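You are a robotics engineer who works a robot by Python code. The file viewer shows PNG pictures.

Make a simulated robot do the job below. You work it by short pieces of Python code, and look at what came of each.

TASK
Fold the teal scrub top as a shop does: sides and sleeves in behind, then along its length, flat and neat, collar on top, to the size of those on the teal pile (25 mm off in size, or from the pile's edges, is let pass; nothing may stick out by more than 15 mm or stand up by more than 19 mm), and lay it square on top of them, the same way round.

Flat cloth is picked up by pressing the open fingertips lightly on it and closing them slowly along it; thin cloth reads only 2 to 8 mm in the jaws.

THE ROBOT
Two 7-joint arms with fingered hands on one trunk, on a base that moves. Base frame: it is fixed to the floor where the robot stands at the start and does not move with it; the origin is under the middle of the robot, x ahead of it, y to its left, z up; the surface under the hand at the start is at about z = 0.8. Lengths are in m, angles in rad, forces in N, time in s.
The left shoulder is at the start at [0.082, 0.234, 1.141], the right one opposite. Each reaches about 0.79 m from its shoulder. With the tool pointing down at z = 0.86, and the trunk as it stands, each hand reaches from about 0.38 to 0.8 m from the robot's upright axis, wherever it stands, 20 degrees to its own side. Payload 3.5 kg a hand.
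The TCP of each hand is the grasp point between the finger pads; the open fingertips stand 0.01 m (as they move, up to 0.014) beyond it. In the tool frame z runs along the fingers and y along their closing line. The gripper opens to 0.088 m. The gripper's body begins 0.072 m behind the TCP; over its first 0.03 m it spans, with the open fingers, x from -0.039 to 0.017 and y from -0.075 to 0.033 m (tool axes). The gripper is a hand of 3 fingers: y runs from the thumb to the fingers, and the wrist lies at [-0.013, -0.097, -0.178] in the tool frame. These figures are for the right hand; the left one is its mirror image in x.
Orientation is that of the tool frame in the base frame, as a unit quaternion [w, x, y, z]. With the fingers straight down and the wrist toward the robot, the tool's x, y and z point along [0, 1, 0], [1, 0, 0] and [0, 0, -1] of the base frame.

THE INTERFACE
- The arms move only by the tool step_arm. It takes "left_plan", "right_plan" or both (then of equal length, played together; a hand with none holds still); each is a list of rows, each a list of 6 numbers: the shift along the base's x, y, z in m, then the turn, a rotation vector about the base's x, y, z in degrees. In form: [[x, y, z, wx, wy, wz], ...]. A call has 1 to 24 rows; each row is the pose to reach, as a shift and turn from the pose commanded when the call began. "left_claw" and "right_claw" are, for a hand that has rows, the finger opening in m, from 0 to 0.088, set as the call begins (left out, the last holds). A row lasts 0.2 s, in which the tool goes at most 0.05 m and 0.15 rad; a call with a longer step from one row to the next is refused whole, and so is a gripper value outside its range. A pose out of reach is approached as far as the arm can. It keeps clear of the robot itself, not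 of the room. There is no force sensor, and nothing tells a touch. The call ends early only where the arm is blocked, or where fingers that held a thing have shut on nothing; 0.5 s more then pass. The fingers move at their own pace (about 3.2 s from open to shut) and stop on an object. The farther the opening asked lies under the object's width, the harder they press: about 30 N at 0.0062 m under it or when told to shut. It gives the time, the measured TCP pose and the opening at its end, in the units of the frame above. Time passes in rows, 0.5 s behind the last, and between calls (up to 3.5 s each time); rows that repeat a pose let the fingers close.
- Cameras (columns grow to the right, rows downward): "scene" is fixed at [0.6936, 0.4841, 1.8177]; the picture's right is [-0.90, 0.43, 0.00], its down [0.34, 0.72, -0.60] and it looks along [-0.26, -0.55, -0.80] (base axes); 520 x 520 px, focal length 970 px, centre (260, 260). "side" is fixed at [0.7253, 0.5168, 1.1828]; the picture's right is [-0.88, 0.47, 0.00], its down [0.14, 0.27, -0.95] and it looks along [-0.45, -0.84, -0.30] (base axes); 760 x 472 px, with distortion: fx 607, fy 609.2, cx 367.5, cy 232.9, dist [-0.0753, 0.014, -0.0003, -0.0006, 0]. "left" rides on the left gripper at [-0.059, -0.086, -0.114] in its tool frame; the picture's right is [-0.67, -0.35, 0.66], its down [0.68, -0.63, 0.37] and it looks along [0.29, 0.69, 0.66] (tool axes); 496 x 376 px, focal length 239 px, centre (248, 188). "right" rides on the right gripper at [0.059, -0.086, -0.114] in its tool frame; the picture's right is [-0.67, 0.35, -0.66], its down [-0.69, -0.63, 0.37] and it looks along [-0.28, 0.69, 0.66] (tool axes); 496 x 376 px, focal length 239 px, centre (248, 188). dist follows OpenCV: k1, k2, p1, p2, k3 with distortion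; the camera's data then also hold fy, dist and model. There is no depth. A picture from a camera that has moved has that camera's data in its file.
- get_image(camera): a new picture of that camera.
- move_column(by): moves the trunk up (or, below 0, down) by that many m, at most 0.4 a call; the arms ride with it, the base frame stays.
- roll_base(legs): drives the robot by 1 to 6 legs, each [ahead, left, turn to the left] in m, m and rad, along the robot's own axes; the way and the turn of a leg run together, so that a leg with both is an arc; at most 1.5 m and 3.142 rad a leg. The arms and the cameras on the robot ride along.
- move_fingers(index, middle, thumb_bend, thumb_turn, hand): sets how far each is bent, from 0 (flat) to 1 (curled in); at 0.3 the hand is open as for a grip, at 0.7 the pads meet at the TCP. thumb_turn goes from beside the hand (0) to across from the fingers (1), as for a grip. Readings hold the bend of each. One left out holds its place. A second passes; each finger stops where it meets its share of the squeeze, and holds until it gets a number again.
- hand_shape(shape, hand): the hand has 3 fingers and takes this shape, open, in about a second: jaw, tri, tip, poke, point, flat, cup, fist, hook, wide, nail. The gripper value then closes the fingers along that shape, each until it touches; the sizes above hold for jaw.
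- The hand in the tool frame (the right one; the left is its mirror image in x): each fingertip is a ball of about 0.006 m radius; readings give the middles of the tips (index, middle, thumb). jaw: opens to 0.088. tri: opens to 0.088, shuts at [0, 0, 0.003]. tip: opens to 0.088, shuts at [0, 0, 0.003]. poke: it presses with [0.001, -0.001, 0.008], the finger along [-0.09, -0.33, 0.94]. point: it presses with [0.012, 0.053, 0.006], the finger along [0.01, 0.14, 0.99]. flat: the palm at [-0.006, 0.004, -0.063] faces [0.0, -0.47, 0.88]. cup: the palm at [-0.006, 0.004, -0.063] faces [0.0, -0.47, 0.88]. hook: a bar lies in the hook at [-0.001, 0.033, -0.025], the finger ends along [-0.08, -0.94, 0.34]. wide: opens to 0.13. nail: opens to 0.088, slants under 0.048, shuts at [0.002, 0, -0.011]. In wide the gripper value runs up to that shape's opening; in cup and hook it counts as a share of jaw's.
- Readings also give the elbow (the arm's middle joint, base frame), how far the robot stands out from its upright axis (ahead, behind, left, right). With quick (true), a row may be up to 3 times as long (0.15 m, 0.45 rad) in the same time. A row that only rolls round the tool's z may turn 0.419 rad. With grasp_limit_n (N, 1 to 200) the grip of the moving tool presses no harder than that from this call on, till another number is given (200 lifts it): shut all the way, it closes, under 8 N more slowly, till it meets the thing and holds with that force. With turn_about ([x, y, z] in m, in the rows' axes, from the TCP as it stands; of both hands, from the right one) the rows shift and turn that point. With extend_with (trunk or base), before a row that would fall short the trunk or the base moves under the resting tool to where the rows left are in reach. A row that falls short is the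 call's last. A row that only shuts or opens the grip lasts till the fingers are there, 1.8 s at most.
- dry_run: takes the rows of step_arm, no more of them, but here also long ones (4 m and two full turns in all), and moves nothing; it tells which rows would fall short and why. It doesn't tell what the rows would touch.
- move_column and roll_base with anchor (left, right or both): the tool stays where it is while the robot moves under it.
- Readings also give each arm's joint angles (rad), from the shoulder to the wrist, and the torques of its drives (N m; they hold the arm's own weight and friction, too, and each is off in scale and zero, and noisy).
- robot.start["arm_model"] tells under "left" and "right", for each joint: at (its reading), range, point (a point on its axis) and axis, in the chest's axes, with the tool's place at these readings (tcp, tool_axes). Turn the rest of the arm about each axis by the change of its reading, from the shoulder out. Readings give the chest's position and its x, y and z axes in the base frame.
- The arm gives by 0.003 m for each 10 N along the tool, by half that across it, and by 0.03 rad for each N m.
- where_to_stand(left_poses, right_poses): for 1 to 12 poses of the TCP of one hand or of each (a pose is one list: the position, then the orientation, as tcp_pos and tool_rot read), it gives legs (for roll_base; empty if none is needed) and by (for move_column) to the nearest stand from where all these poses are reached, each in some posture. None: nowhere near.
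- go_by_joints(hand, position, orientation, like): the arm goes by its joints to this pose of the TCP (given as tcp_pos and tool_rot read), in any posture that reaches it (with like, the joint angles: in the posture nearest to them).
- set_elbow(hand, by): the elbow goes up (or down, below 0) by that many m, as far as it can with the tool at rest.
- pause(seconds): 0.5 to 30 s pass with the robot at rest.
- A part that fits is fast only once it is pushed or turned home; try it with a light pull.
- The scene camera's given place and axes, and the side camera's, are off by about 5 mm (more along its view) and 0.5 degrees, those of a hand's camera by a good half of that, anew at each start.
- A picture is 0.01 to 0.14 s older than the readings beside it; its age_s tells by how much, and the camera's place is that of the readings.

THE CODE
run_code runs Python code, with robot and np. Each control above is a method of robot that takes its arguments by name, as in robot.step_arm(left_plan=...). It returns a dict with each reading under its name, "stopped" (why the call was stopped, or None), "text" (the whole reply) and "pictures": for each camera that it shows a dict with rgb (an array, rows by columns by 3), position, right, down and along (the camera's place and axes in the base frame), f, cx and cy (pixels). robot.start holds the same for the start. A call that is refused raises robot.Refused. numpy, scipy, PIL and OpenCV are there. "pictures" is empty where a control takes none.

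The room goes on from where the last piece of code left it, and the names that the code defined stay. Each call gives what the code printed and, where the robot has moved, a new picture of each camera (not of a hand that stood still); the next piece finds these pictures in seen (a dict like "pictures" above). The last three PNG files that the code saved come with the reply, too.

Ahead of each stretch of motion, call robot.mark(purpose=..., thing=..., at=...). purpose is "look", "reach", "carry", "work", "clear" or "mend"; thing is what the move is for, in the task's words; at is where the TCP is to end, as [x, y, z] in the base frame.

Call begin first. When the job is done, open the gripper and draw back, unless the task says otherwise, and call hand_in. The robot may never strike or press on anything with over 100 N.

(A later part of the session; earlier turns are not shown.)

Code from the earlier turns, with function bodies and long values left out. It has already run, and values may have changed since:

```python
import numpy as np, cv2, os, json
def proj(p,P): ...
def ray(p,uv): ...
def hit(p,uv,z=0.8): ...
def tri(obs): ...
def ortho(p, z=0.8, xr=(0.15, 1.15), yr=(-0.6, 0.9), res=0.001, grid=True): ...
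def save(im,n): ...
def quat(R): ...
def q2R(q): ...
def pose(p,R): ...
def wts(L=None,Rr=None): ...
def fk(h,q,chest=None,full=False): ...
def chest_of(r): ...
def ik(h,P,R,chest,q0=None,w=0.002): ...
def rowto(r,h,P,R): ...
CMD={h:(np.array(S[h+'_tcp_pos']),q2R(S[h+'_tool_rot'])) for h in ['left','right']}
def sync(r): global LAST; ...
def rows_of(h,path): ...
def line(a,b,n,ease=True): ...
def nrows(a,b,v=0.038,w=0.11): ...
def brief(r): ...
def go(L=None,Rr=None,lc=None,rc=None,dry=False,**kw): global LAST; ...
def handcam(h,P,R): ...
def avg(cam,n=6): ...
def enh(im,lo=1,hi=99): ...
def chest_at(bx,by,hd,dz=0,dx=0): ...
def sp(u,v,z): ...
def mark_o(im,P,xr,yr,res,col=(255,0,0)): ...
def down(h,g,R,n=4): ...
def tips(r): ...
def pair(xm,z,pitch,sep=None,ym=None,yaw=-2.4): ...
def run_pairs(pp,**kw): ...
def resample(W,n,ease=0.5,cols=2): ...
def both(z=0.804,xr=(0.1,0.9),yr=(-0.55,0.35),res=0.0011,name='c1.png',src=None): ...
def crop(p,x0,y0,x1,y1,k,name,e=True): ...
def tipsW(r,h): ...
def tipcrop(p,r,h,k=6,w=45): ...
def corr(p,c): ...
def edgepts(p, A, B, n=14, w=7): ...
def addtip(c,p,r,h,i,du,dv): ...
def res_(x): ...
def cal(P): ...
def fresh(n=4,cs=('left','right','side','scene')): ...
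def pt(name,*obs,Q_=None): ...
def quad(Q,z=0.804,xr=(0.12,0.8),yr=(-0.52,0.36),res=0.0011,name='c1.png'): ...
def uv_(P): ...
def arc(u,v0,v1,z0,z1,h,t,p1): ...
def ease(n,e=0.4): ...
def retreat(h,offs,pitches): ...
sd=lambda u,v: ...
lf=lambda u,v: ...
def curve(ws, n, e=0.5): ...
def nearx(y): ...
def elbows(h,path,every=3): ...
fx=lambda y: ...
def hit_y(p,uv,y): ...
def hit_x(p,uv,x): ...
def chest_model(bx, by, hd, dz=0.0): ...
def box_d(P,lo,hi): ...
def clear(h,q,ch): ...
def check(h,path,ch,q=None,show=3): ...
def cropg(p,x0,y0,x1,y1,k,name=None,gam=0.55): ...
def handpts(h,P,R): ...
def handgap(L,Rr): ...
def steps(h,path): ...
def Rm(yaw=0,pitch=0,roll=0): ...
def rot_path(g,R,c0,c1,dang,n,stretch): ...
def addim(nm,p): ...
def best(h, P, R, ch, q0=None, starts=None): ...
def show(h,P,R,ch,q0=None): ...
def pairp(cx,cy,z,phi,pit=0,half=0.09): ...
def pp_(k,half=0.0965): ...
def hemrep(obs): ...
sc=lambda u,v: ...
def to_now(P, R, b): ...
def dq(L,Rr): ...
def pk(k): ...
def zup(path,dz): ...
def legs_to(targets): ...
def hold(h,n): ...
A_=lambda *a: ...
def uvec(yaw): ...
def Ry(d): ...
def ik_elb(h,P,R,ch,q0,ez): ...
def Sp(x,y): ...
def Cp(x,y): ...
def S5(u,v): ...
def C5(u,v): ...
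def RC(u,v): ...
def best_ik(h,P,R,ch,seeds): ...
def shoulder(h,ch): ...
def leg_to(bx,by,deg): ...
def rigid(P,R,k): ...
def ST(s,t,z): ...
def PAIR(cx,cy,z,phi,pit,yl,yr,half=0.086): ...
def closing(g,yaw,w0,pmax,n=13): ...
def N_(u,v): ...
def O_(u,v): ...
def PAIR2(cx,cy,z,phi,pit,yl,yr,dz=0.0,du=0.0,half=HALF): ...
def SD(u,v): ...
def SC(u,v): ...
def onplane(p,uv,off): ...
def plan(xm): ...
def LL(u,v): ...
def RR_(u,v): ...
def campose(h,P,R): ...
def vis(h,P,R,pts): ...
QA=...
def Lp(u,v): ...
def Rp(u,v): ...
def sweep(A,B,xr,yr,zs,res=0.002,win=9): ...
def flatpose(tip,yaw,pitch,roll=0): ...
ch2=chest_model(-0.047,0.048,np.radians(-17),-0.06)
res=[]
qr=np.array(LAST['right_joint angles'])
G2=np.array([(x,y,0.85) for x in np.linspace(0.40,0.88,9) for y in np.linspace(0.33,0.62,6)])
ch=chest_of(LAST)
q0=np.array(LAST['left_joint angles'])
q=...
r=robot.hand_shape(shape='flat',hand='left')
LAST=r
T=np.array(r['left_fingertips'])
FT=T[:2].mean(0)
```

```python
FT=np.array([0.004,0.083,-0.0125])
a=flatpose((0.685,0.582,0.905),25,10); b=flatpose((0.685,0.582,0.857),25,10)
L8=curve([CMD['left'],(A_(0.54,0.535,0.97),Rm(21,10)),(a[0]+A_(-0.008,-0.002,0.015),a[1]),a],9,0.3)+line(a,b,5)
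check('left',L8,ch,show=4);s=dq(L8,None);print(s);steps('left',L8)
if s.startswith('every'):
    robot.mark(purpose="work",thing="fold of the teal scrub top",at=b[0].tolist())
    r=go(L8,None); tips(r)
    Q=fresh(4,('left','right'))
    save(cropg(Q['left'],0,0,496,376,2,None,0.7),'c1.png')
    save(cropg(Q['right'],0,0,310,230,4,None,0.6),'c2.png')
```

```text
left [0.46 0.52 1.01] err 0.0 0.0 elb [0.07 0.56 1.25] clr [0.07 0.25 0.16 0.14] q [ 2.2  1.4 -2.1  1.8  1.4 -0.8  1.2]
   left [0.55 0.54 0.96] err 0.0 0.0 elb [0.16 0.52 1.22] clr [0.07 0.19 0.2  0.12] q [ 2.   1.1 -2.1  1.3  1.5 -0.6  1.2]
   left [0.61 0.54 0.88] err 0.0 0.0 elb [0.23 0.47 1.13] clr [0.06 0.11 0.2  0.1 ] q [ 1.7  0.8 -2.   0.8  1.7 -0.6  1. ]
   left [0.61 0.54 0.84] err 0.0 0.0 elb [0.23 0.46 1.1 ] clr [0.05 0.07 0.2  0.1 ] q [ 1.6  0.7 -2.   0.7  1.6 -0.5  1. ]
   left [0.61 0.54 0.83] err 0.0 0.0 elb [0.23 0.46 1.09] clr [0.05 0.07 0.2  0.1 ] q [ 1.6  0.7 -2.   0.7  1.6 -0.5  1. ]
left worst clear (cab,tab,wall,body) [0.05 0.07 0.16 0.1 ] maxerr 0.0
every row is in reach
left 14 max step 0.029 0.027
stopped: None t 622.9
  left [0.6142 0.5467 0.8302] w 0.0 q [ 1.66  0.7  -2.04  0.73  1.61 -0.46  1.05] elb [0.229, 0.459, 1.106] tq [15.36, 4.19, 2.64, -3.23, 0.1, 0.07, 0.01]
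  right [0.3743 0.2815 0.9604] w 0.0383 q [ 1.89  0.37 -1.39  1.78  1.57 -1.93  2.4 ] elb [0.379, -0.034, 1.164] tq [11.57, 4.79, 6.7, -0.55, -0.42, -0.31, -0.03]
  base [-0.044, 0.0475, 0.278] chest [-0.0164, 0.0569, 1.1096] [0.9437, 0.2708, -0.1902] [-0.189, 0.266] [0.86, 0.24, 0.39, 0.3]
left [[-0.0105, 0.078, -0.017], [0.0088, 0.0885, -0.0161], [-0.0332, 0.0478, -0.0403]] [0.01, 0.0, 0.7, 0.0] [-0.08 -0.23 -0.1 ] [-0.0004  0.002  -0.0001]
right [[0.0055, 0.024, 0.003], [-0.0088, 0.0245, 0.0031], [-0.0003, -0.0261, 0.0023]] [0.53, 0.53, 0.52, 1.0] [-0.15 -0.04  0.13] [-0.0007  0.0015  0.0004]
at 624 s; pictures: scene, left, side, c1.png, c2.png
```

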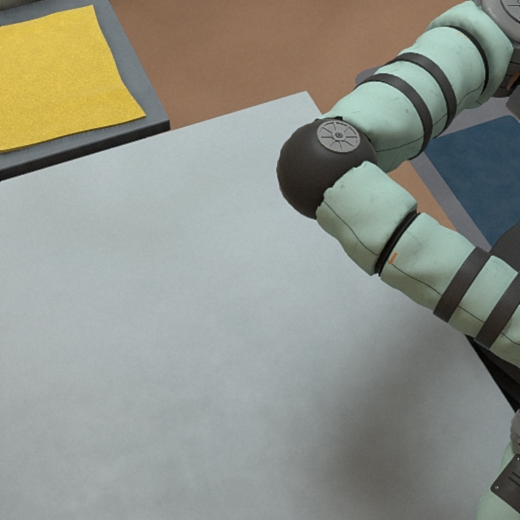

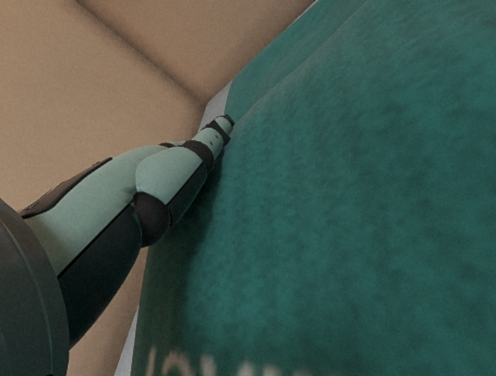

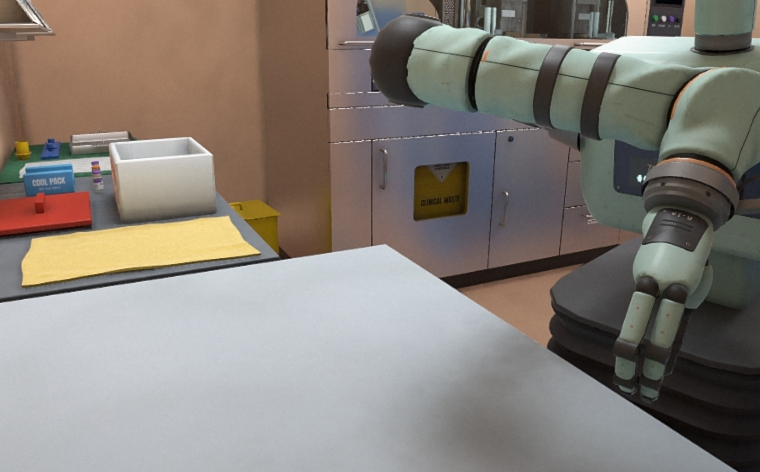

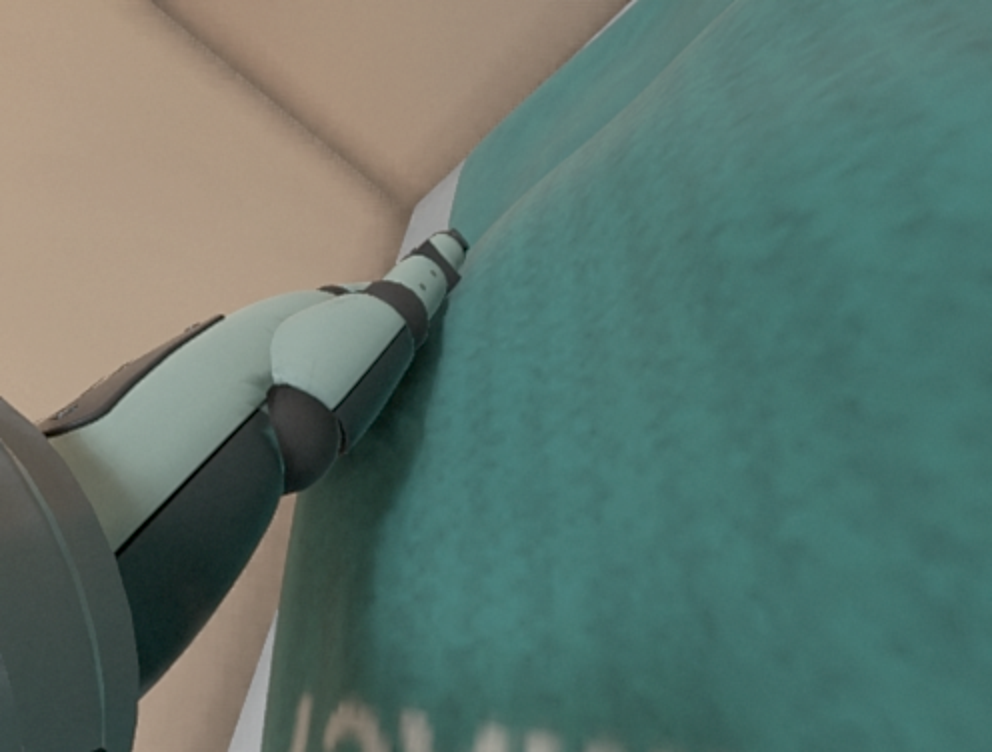

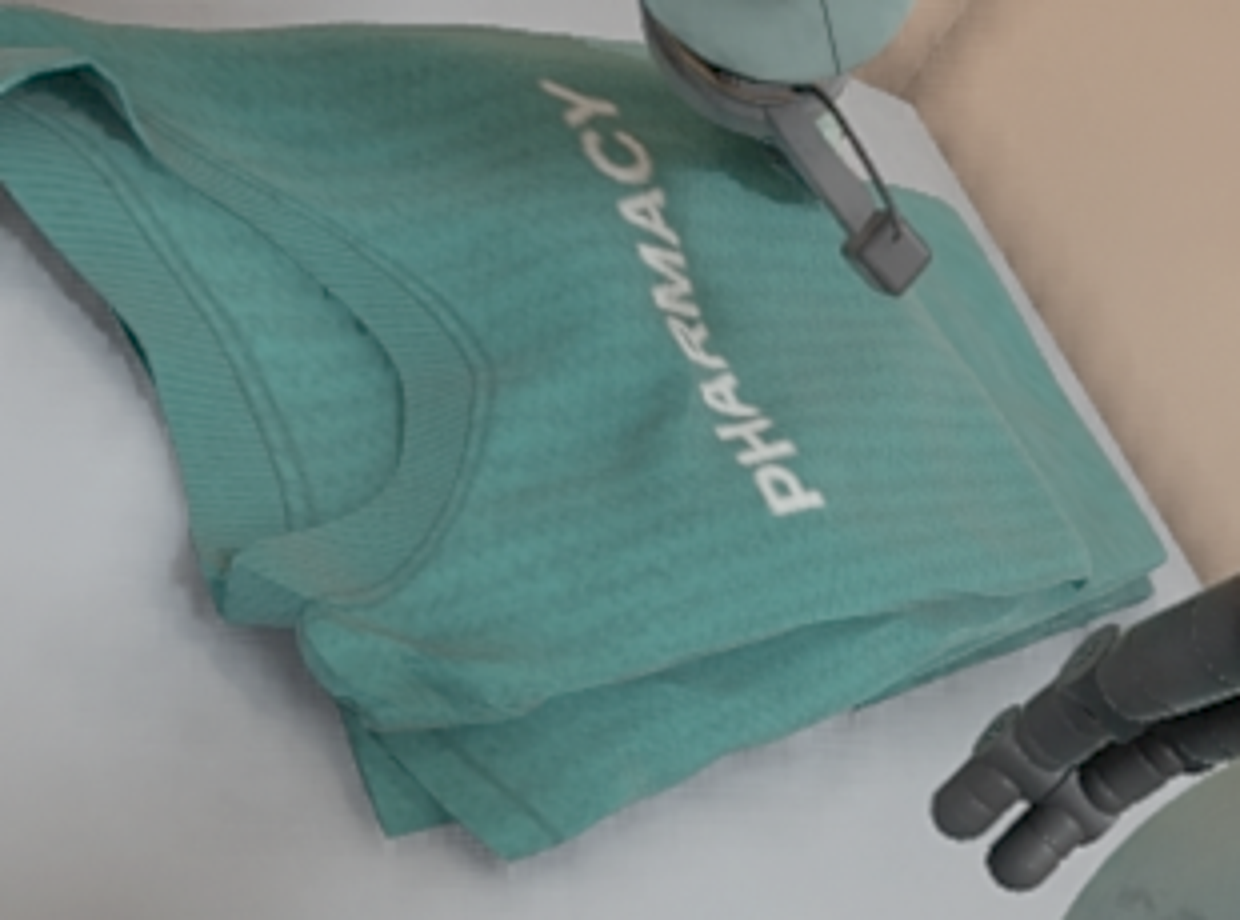

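```python
FT=np.array([0.0,0.083,-0.0165])
P,R=CMD['left']
r=go(line((P,R),(P+A_(0,0,-0.008),R),3),None); tips(r)
```

```text
stopped: None t 625.6
  left [0.6141 0.5465 0.8227] w 0.0 q [ 1.64  0.69 -2.04  0.71  1.6  -0.44  1.05] elb [0.23, 0.457, 1.1] tq [14.5, 3.72, 2.08, -2.64, 0.12, 0.07, 0.0]
  right [0.3742 0.2815 0.9604] w 0.0383 q [ 1.89  0.37 -1.39  1.78  1.57 -1.93  2.4 ] elb [0.379, -0.034, 1.164] tq [11.84, 4.48, 6.87, -0.46, -0.39, -0.29, -0.02]
  base [-0.044, 0.0475, 0.278] chest [-0.0167, 0.0568, 1.1096] [0.9437, 0.2708, -0.1899] [-0.189, 0.266] [0.86, 0.24, 0.39, 0.3]
left [[-0.0109, 0.08, -0.0191], [0.0089, 0.0898, -0.0166], [-0.0332, 0.0478, -0.0403]] [0.0, 0.0, 0.7, 0.0] [ 0.06 -0.46 -0.16] [-0.0005  0.0018  0.0004]
right [[0.0055, 0.024, 0.003], [-0.0088, 0.0245, 0.0031], [-0.0003, -0.0261, 0.0023]] [0.53, 0.53, 0.52, 1.0] [-0.15 -0.04  0.13] [-0.0008  0.0015  0.0004]
at 626 s; pictures: scene, left, side
```

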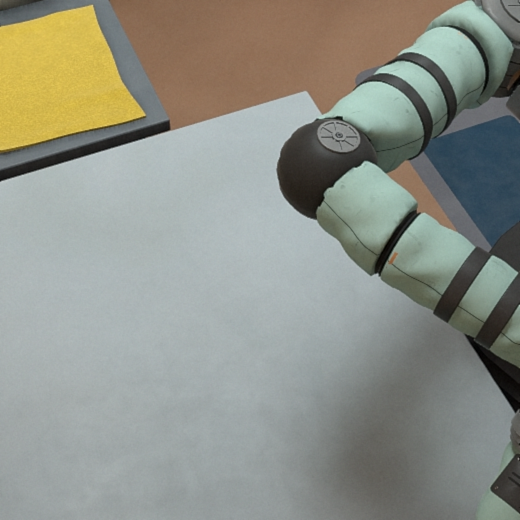

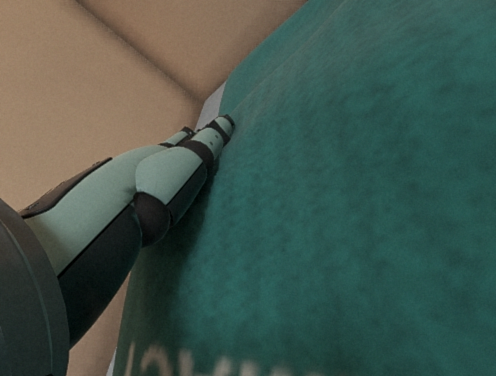

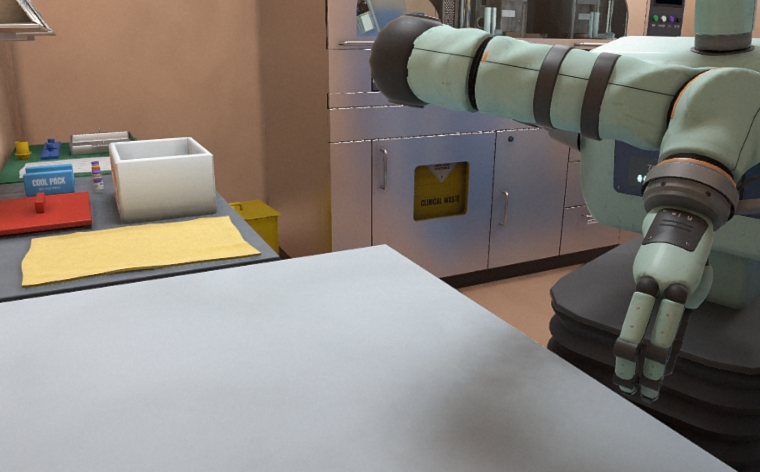

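```python
P,R=CMD['left']
e=flatpose((0.66,0.53,0.95),20,10)
L9=[(P+A_(0,0,-0.002),R)]+curve([(P+A_(0,0,-0.002),R),(P+A_(-0.002,-0.002,0.035),R),e],6,0.5)
check('left',L9,ch,show=0);s=dq(L9,None);print(s)
robot.mark(purpose="clear",thing="fold of the teal scrub top",at=e[0].tolist())
r=go(L9,None); tips(r)
Q=fresh(6,('left','right'))
save(cropg(Q['left'],0,0,496,376,2,None,0.7),'c1.png')
save(np.vstack([cropg(QA['right'],100,0,310,160,5,None,0.6),cropg(Q['right'],100,0,310,160,5,None,0.6)]),'c2.png')
```

```text
left worst clear (cab,tab,wall,body) [0.05 0.06 0.2  0.1 ] maxerr 0.0
every row is in reach
stopped: None t 629.1
  left [0.5854 0.5054 0.9194] w 0.0 q [ 1.94  0.92 -2.11  1.21  1.45 -0.57  1.3 ] elb [0.196, 0.489, 1.198] tq [13.98, 2.49, 4.2, -3.54, 0.05, 0.13, 0.0]
  right [0.3743 0.2815 0.9604] w 0.0383 q [ 1.89  0.37 -1.39  1.78  1.57 -1.93  2.4 ] elb [0.379, -0.034, 1.164] tq [11.81, 4.47, 6.81, -0.84, -0.41, -0.27, -0.07]
  base [-0.044, 0.0475, 0.278] chest [-0.0164, 0.057, 1.1093] [0.9436, 0.2707, -0.1905] [-0.189, 0.266] [0.83, 0.24, 0.44, 0.3]
left [[-0.0098, 0.0805, -0.0213], [0.0089, 0.0894, -0.0165], [-0.0332, 0.0478, -0.0403]] [0.0, 0.0, 0.7, 0.0] [-0.01 -0.14  0.03] [-0.0005  0.0024  0.0001]
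right [[0.0055, 0.024, 0.003], [-0.0088, 0.0245, 0.0031], [-0.0003, -0.0261, 0.0023]] [0.53, 0.53, 0.52, 1.0] [-0.15 -0.04  0.06] [-0.0007  0.0015  0.0004]
at 629 s; pictures: scene, left, side, c1.png, c2.png
```

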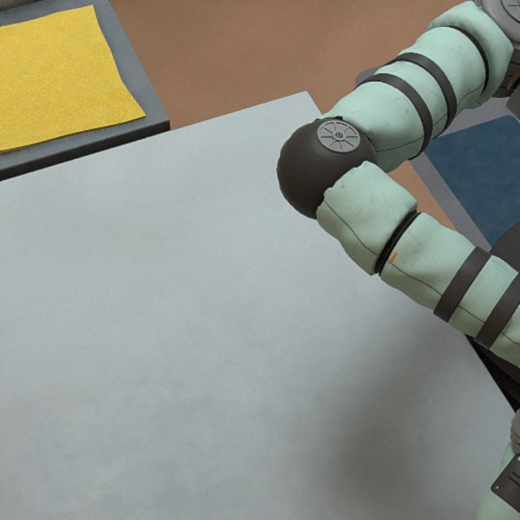

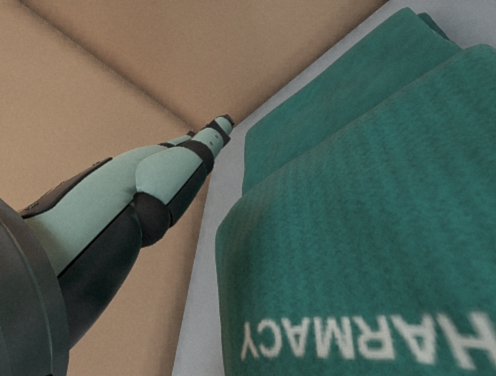

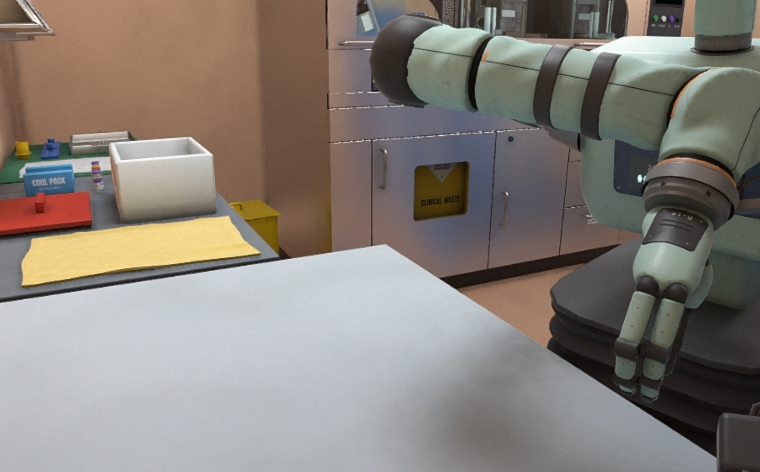

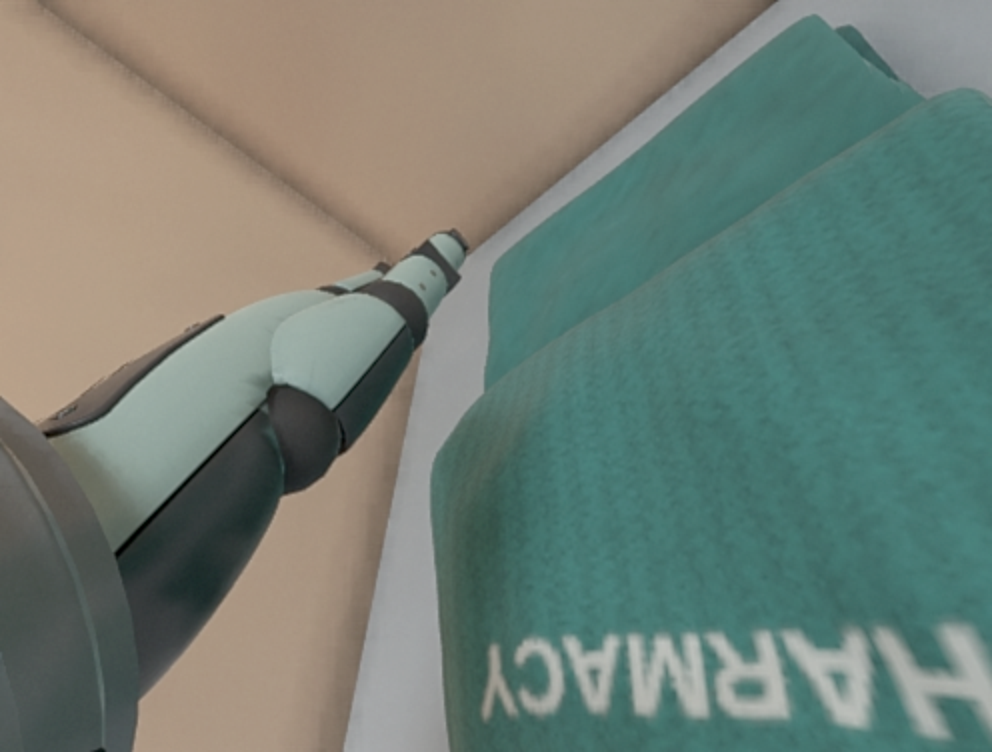

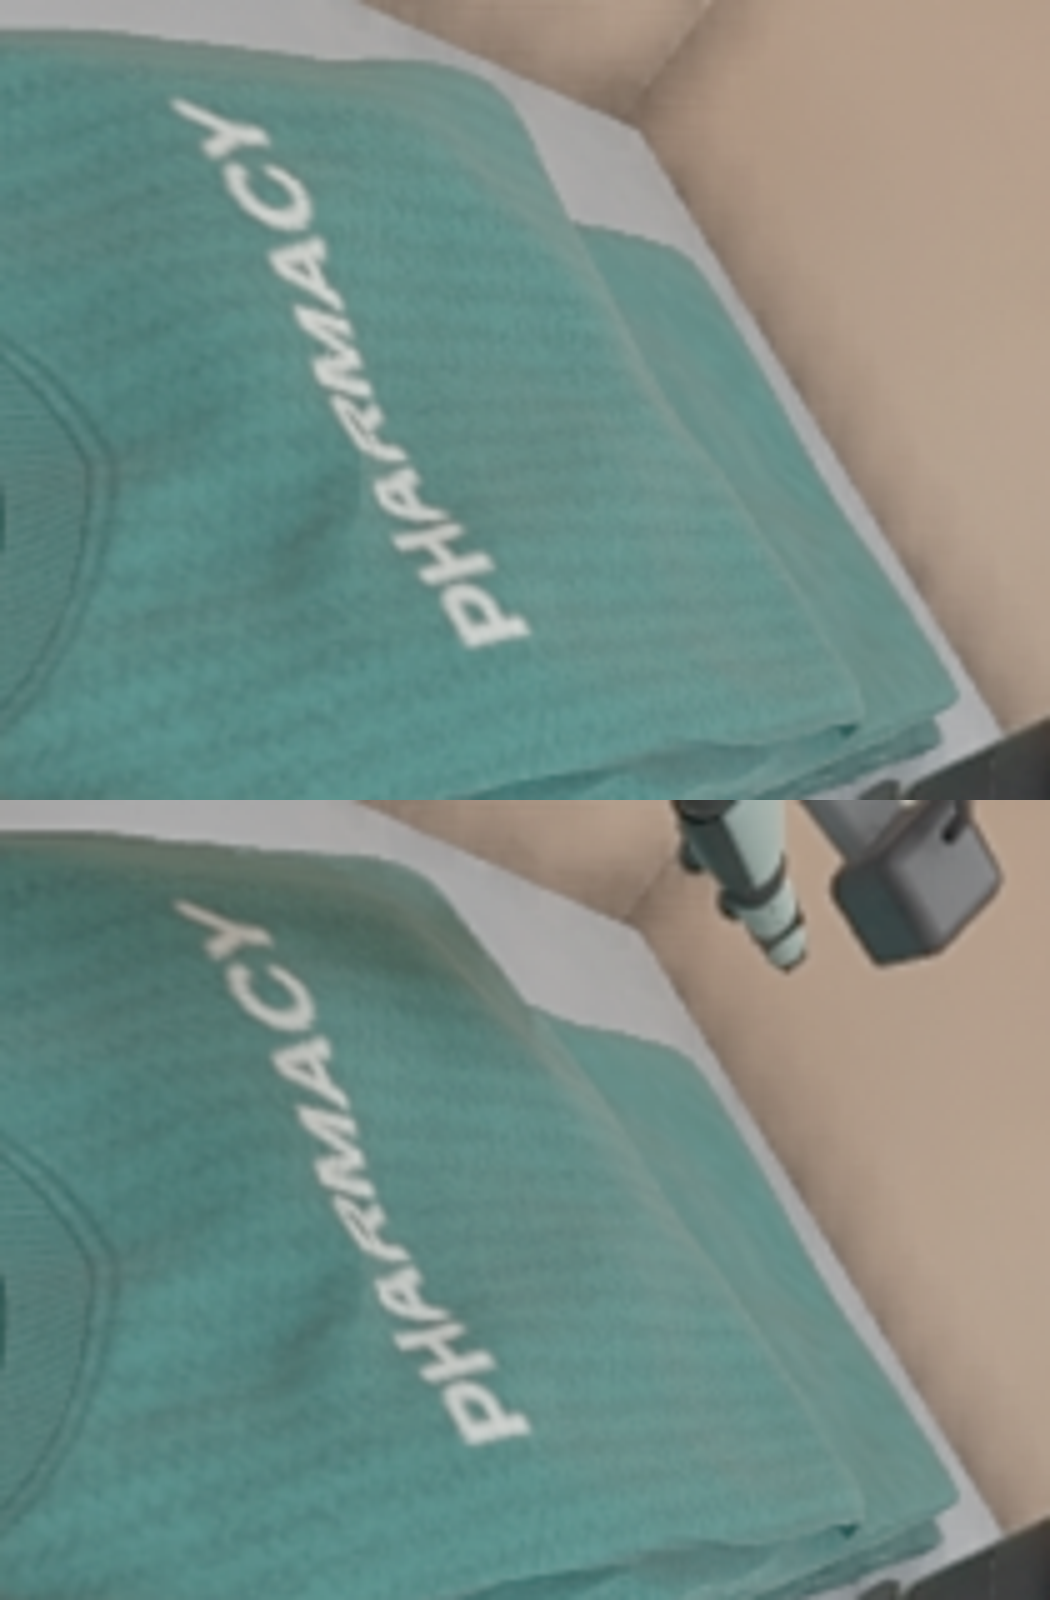

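```python
def hmap(A,B,xr,yr,zs=np.arange(0.80,0.90,0.002),st=10,thr=0.55,win=9):
    Z,C=sweep(A,B,xr,yr,zs,win=win)
    print('y   ',' '.join(f'{(yr[1]-0.002*j)*100:4.0f}' for j in range(5,Z.shape[1],st)))
    for i in range(5,Z.shape[0],st): print(f'{xr[1]-0.002*i:.2f}',' '.join(f'{(Z[i,j]-0.8)*1000:4.0f}' if C[i,j]>thr else '   .' for j in range(5,Z.shape[1],st)))
    return Z,C
Z,C=hmap(Q['left'],Q['right'],(0.5,0.76),(0.33,0.64),thr=0.45)
save(np.hstack([ortho(Q['left'],0.865,(0.45,0.9),(0.3,0.68),0.0007),ortho(Q['right'],0.865,(0.45,0.9),(0.3,0.68),0.0007)]),'c3.png')
```

```text
y      63   61   59   57   55   53   51   49   47   45   43   41   39   37   35
0.75   42   40   40   48   62   96    .    .   66    .    .   38    .    .    .
0.73   70   48   44   50    .    .    .    .   12   14    .    .   64    .    .
0.71   72   58    .    .   60   62   62   62   64   16   14    .    .    .    .
0.69   72   60   54   14   60   62   64   64   66   68   70   70   70    .    .
0.67   68   64   58    .   20    .   68   68    .   70   70   70   66   44    .
0.65   50   68   66    .    .   72   70   70   70   70   68   66   20   26    .
0.63   52   60   72   74   74   74   68   66   70   72   68   66    .   10    .
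0.61   48   54   70   76   78   72   66   64   68   70   70    .    .    .    .
0.59   44   52   62   76   82   68   64   60   62   68   68    .    .    .    .
0.57   38   52   64   68   90   68   62   58   54   62    .    .    .    .    .
0.55   34   52   64   68   68   66   62   54   54   56    .    .   40    .    .
0.53   30   50   66   66   66   64   62   56   56   56    .    .    .    .    .
0.51    .    .    .    .   72   72   70   62   58   56   54    .    .    .    .
at 629 s; pictures: c3.png
```

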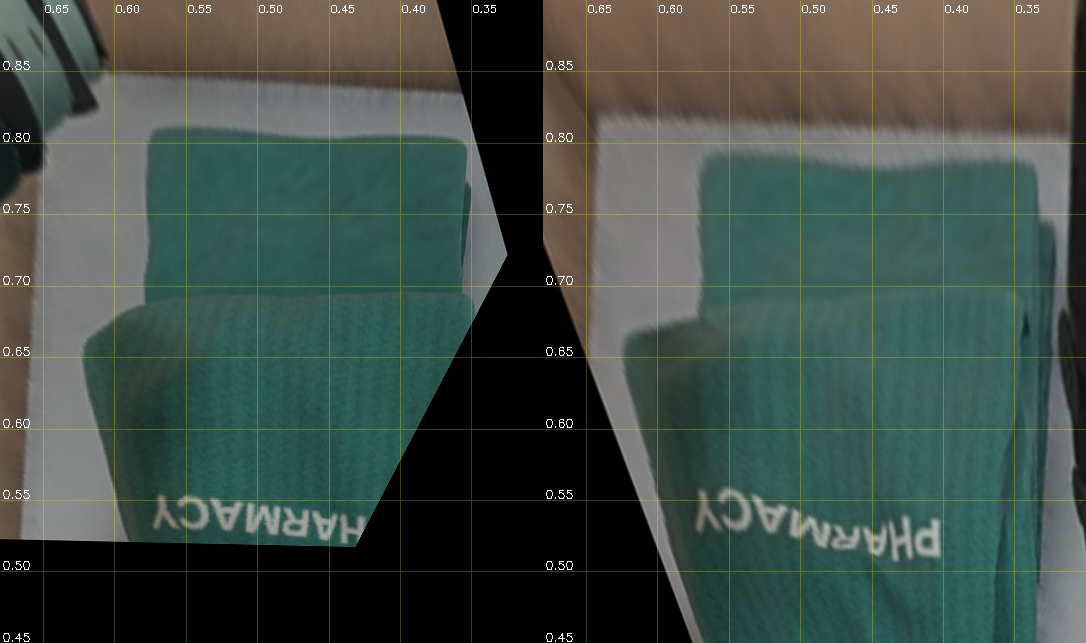

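```python
FT=np.array([0.0,0.085,-0.018])
a=flatpose((0.677,0.482,0.895),15,10); b=flatpose((0.677,0.482,0.847),15,10)
L10=curve([CMD['left'],a,b],8,0.6)
check('left',L10,ch,show=0);s=dq(L10,None);print(s);steps('left',L10)
robot.mark(purpose="reach",thing="teal scrub top",at=b[0].tolist())
r=go(L10,None); tips(r)
Q=fresh(4,('left','right')); QB=Q
save(cropg(Q['right'],0,0,310,230,4,None,0.6),'c2.png')
```

```text
left worst clear (cab,tab,wall,body) [0.06 0.05 0.24 0.1 ] maxerr 0.0
every row is in reach
left 8 max step 0.019 0.023
stopped: None t 631.2
  left [0.5991 0.4627 0.8163] w 0.0 q [ 1.72  0.74 -2.07  1.06  1.14 -0.45  1.48] elb [0.227, 0.464, 1.128] tq [12.6, 2.97, 2.91, -2.73, 0.13, 0.03, 0.02]
  right [0.3736 0.2811 0.9608] w 0.0383 q [ 1.89  0.37 -1.39  1.78  1.57 -1.93  2.4 ] elb [0.379, -0.034, 1.164] tq [11.32, 4.55, 6.75, -0.85, -0.49, -0.21, -0.08]
  base [-0.044, 0.0475, 0.278] chest [-0.0176, 0.0563, 1.1097] [0.9439, 0.2709, -0.1889] [-0.189, 0.266] [0.83, 0.24, 0.4, 0.3]
left [[-0.0098, 0.0805, -0.0213], [0.0086, 0.0903, -0.0182], [-0.0332, 0.0478, -0.0403]] [0.0, 0.0, 0.7, 0.0] [ 0.29 -0.35 -0.06] [-0.0001  0.0016  0.0018]
right [[0.0055, 0.024, 0.003], [-0.0088, 0.0245, 0.0031], [-0.0003, -0.0261, 0.0023]] [0.53, 0.53, 0.52, 1.0] [-0.15 -0.04  0.13] [-0.0014  0.0011  0.0008]
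at 631 s; pictures: scene, left, side, c2.png
```

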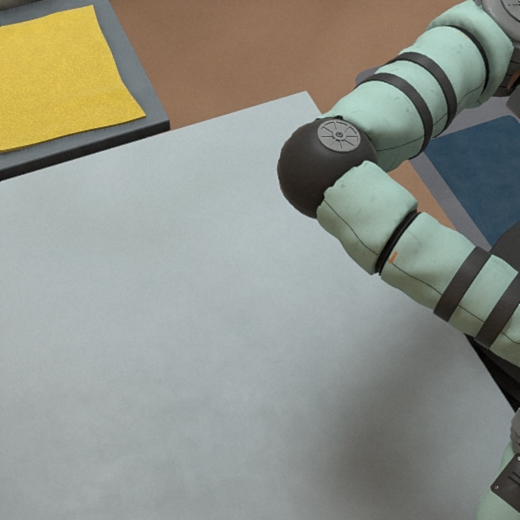

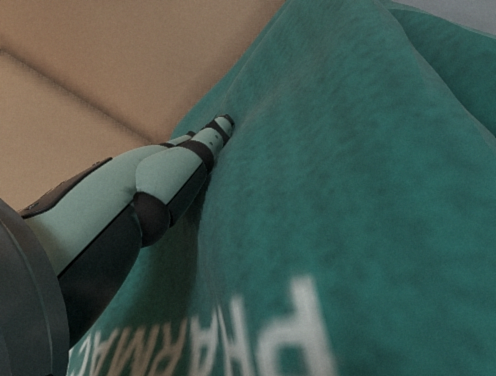

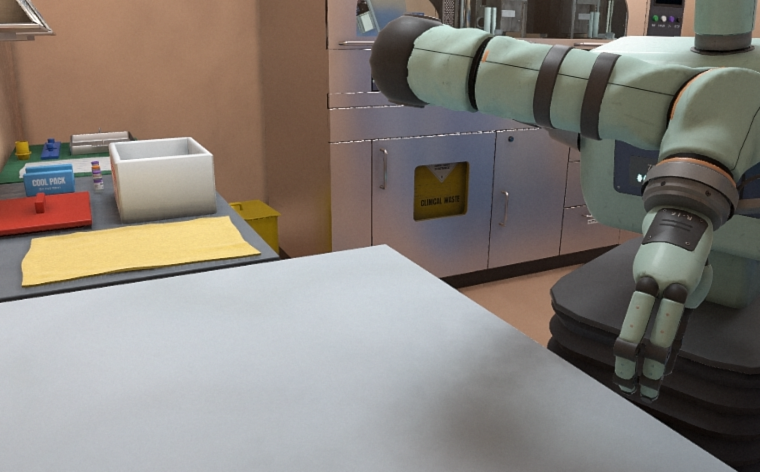

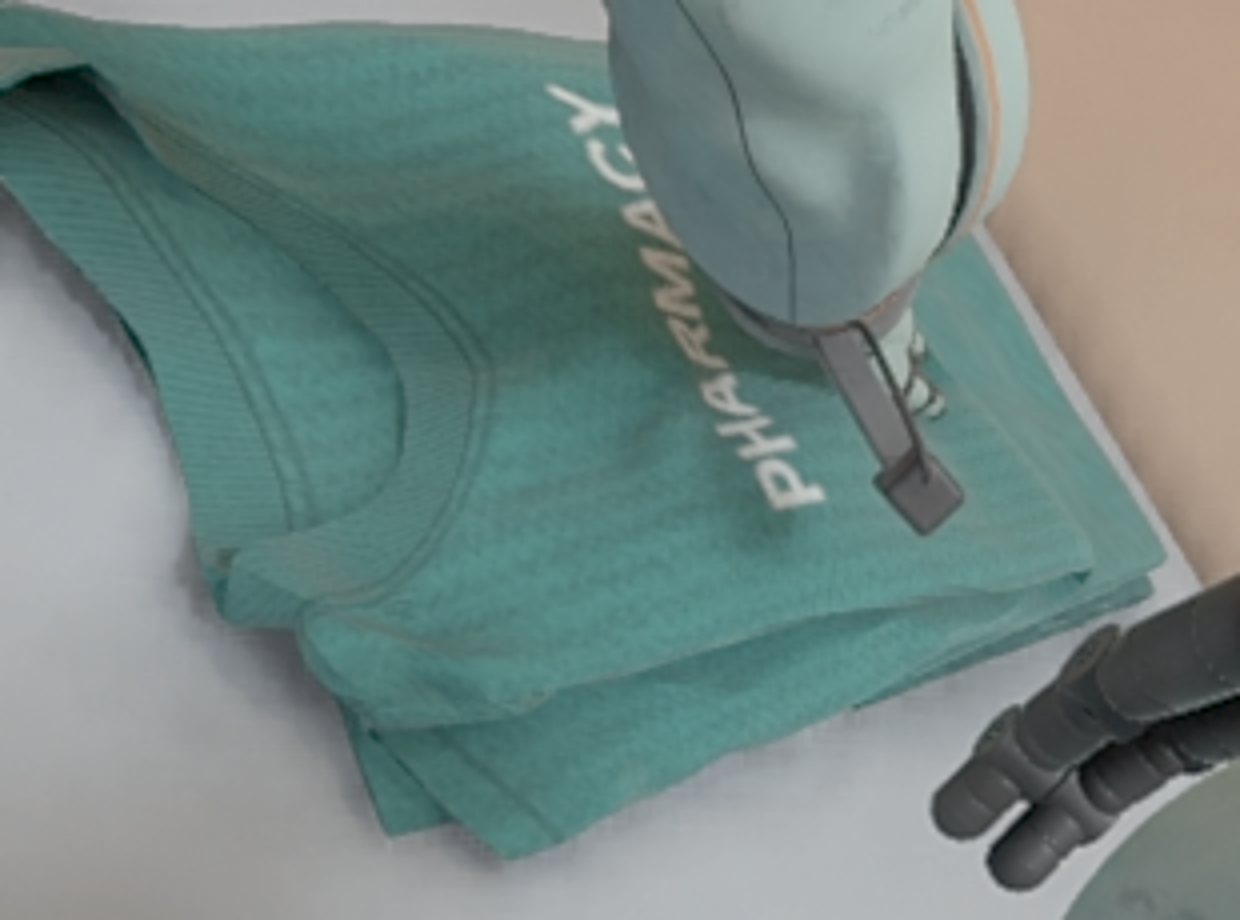

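```python
P,R=CMD['left']
robot.mark(purpose="carry",thing="teal scrub top",at=(P+A_(0.15,-0.01,0)).tolist())
r=go(line((P,R),(P+A_(0.02,-0.0013,0),R),4),None); tips(r)
Q=fresh(4,('left','right'))
save(cropg(Q['right'],0,0,310,230,4,None,0.6),'c2.png')
```

```text
stopped: None t 632.8
  left [0.6208 0.4624 0.8168] w 0.0805 q [ 1.71  0.65 -2.08  0.89  1.35 -0.4   1.26] elb [0.239, 0.444, 1.114] tq [13.45, 2.8, 2.53, -2.52, 0.13, 0.09, 0.0]
  right [0.3739 0.2813 0.9606] w 0.0383 q [ 1.89  0.37 -1.39  1.78  1.57 -1.93  2.4 ] elb [0.379, -0.034, 1.164] tq [11.85, 4.89, 6.81, -0.64, -0.37, -0.3, -0.03]
  base [-0.044, 0.0475, 0.278] chest [-0.0176, 0.0563, 1.1096] [0.9439, 0.2709, -0.189] [-0.189, 0.266] [0.85, 0.24, 0.38, 0.3]
left [[-0.0098, 0.0805, -0.0213], [0.0099, 0.0895, -0.0156], [-0.0353, 0.0472, -0.0403]] [0.0, 0.01, 0.32, 0.0] [ 0.32 -0.69  0.12] [0.0016 0.0026 0.0023]
right [[0.0055, 0.024, 0.003], [-0.0088, 0.0245, 0.0031], [-0.0003, -0.0261, 0.0023]] [0.53, 0.53, 0.52, 1.0] [-0.15 -0.04  0.13] [-0.0011  0.0013  0.0006]
at 637 s; pictures: scene, left, side, c2.png
```

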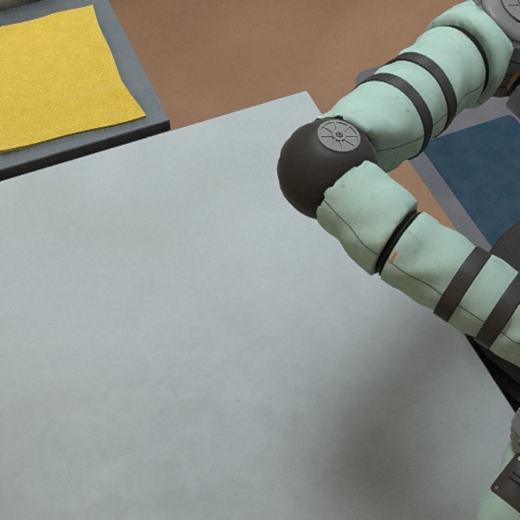

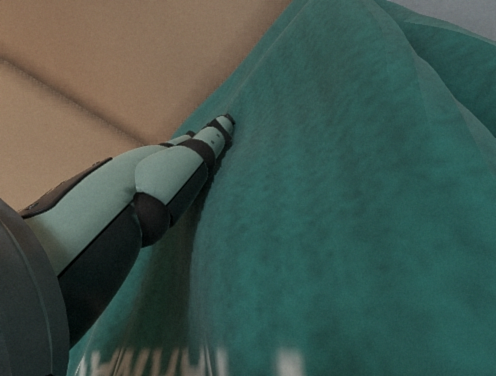

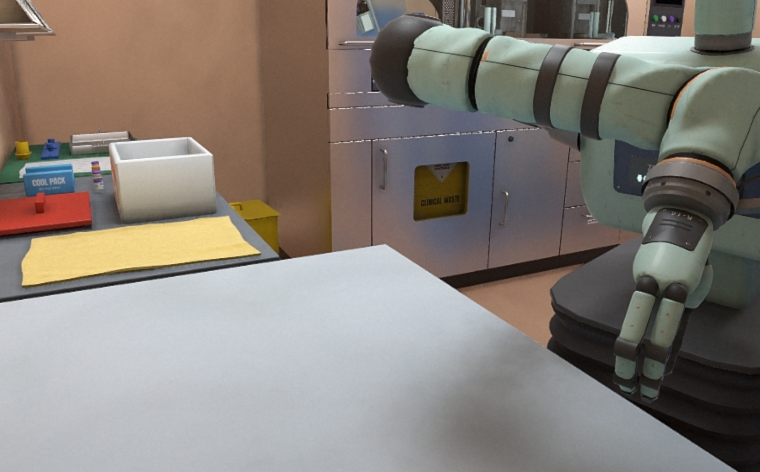

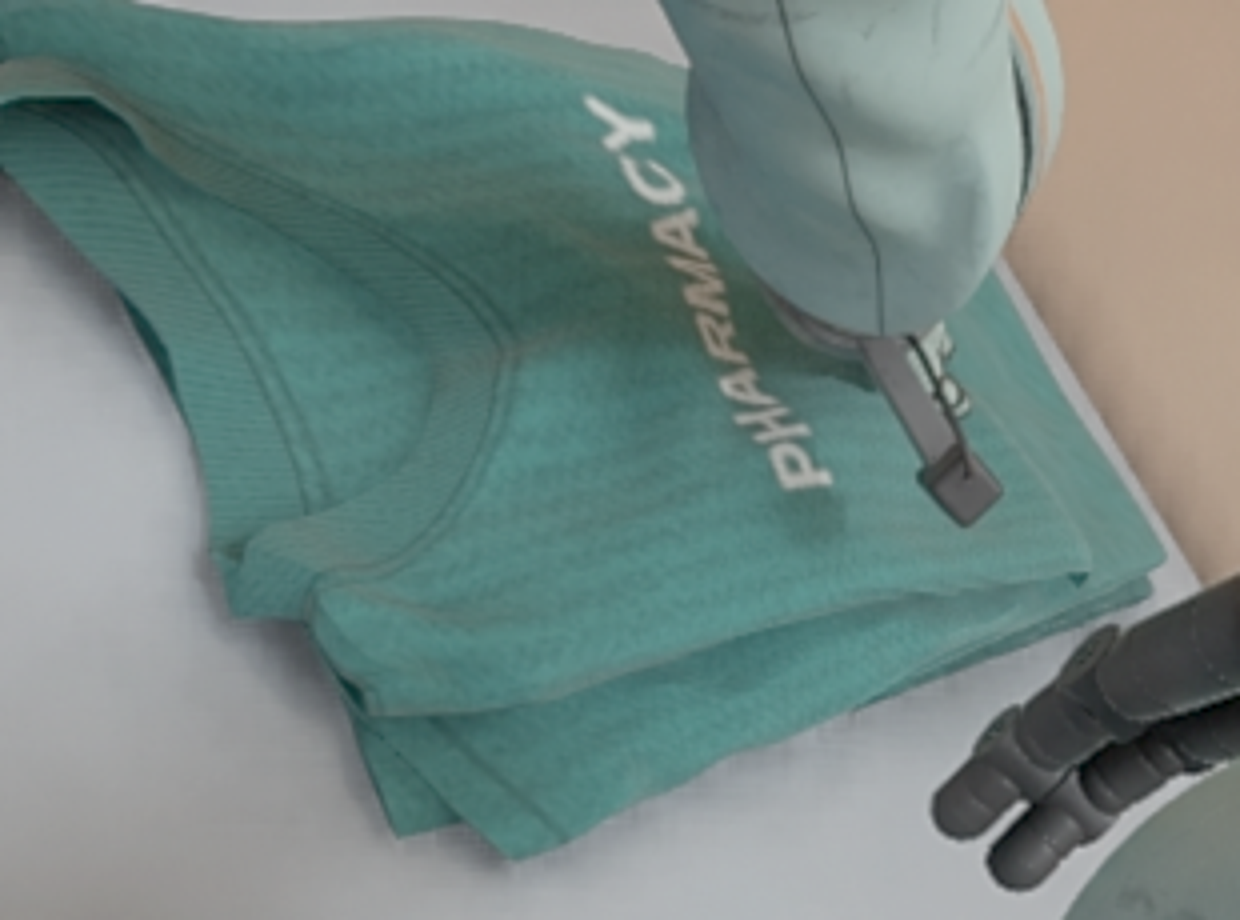

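```python
P,R=CMD['left']
e=(A_(0.625,0.475,0.915),Rm(12,10))
L11=line((P,R),(P+A_(-0.013,0.001,0),R),3)+curve([(P+A_(-0.013,0.001,0),R),(P+A_(-0.014,0.002,0.035),R),e],5,0.5)
q=check('left',L11,ch,show=0);s=dq(L11,None);print(s);steps('left',L11)
for t in np.linspace(0,1,5):
    ch2=chest_model(-0.044-0.004*t,0.0475,np.radians(15.9-35*t),-0.018)
    q,er,ea=ik('left',*e,ch2,q); print(round(t,2),np.round(q,2),round(er,3),clear('left',q,ch2))
ch2=chest_model(-0.05,0.047,np.radians(-19),-0.065)
for P_,p in (((0.70,0.48,0.847),0),((0.70,0.48,0.847),-8),((0.685,0.48,0.847),-12),((0.685,0.48,0.847),-16),((0.83,0.47,0.865),35),((0.84,0.47,0.865),35),((0.85,0.47,0.87),38)):
  for yw in (0,8,15):
    qq,er,ea=ik('left',A_(*P_),Rm(yw,p),ch2,q); print(P_,yw,p,round(er,3),round(ea,1),np.round(qq,2))
robot.mark(purpose="mend",thing="teal scrub top",at=e[0].tolist())
r=go(L11,None); tips(r)
Q=fresh(4,('left','right'))
save(cropg(Q['right'],0,0,310,230,4,None,0.6),'c2.png')
```

```text
left worst clear (cab,tab,wall,body) [0.06 0.05 0.25 0.09] maxerr 0.0
every row is in reach
left 8 max step 0.025 0.02
0.0 [ 1.8   0.79 -1.92  0.94  1.71 -0.56  0.83] 0.0 (array([0.07, 0.15, 0.25, 0.1 ]), array([0.22, 0.47, 1.16]))
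0.25 [ 1.82  1.07 -2.    1.2   1.48 -0.53  1.08] 0.0 (array([0.07, 0.15, 0.23, 0.12]), array([0.23, 0.49, 1.18]))
0.5 [ 1.81  1.35 -2.03  1.39  1.32 -0.55  1.22] 0.0 (array([0.08, 0.15, 0.22, 0.14]), array([0.24, 0.5 , 1.19]))
0.75 [ 1.8   1.62 -2.06  1.52  1.23 -0.55  1.27] 0.0 (array([0.1 , 0.15, 0.21, 0.16]), array([0.24, 0.51, 1.2 ]))
1.0 [ 1.78  1.88 -2.09  1.61  1.19 -0.54  1.25] 0.0 (array([0.13, 0.15, 0.22, 0.17]), array([0.24, 0.5 , 1.2 ]))
(0.7, 0.48, 0.847) 0 0 0.0 0.0 [ 1.39  1.58 -1.6   0.97  2.23 -0.71  0.12]
(0.7, 0.48, 0.847) 8 0 0.0 0.0 [ 1.5   1.58 -1.75  1.03  2.07 -0.68  0.41]
(0.7, 0.48, 0.847) 15 0 0.0 0.0 [ 1.59  1.58 -1.86  1.07  1.94 -0.68  0.67]
(0.7, 0.48, 0.847) 0 -8 0.0 0.0 [ 1.39  1.46 -1.52  0.74  2.32 -1.    0.12]
(0.7, 0.48, 0.847) 8 -8 0.0 0.0 [ 1.45  1.48 -1.63  0.81  2.23 -0.95  0.33]
(0.7, 0.48, 0.847) 15 -8 0.0 0.0 [ 1.5   1.48 -1.71  0.85  2.16 -0.94  0.53]
(0.685, 0.48, 0.847) 0 -12 0.0 0.0 [ 1.42  1.47 -1.56  0.76  2.34 -1.08  0.15]
(0.685, 0.48, 0.847) 8 -12 0.0 0.0 [ 1.47  1.49 -1.65  0.82  2.28 -1.04  0.35]
(0.685, 0.48, 0.847) 15 -12 0.0 0.0 [ 1.51  1.49 -1.72  0.85  2.22 -1.03  0.53]
(0.685, 0.48, 0.847) 0 -16 0.0 0.1 [ 1.4   1.38 -1.48  0.59  2.36 -1.24  0.15]
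(0.685, 0.48, 0.847) 8 -16 0.0 0.0 [ 1.44  1.41 -1.56  0.66  2.32 -1.2   0.33]
(0.685, 0.48, 0.847) 15 -16 0.0 0.0 [ 1.47  1.42 -1.63  0.7   2.29 -1.18  0.49]
(0.83, 0.47, 0.865) 0 35 0.001 0.2 [ 1.37  1.1  -2.21  0.25  0.95  0.41  1.43]
(0.83, 0.47, 0.865) 8 35 0.0 0.1 [ 1.29  1.23 -1.53  0.54  0.99  0.    1.03]
(0.83, 0.47, 0.865) 15 35 0.0 0.0 [ 1.28  1.24 -1.45  0.63  0.44 -0.24  1.67]
(0.84, 0.47, 0.865) 0 35 0.008 1.2 [ 1.35  1.07 -2.16  0.2   0.87  0.39  1.48]
(0.84, 0.47, 0.865) 8 35 0.001 0.1 [ 1.41  1.07 -2.2   0.28  1.05  0.2   1.46]
(0.84, 0.47, 0.865) 15 35 0.0 0.1 [ 1.33  1.15 -1.56  0.45  0.68 -0.13  1.46]
(0.85, 0.47, 0.87) 0 38 0.013 1.8 [ 1.33  1.07 -2.02  0.2   0.92  0.37  1.33]
(0.85, 0.47, 0.87) 8 38 0.005 0.6 [ 1.36  1.04 -2.05  0.21  1.07  0.19  1.33]
(0.85, 0.47, 0.87) 15 38 0.001 0.0 [ 1.36  1.01 -1.88  0.19  1.18  0.02  1.17]
stopped: None t 638.9
  left [0.6246 0.4769 0.9151] w 0.0805 q [ 1.84  0.79 -1.97  0.96  1.73 -0.53  0.84] elb [0.221, 0.466, 1.167] tq [14.95, 3.28, 3.63, -3.2, 0.02, 0.23, 0.04]
  right [0.3743 0.2815 0.9604] w 0.0383 q [ 1.89  0.37 -1.39  1.78  1.57 -1.93  2.4 ] elb [0.379, -0.034, 1.164] tq [12.08, 4.92, 6.77, -0.61, -0.39, -0.29, -0.04]
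  base [-0.044, 0.0475, 0.278] chest [-0.0165, 0.0568, 1.1098] [0.9437, 0.2708, -0.19] [-0.189, 0.266] [0.85, 0.24, 0.41, 0.3]
left [[-0.0094, 0.081, -0.0202], [0.0089, 0.0844, -0.0108], [-0.0344, 0.0471, -0.0397]] [0.0, 0.03, 0.7, 0.0] [ 0.01  0.13 -0.18] [-0.0004  0.0019  0.0001]
right [[0.0055, 0.024, 0.003], [-0.0088, 0.0245, 0.0031], [-0.0003, -0.0261, 0.0023]] [0.53, 0.53, 0.52, 1.0] [-0.15 -0.04  0.13] [-0.0007  0.0015  0.0004]
at 639 s; pictures: scene, left, side, c2.png
```

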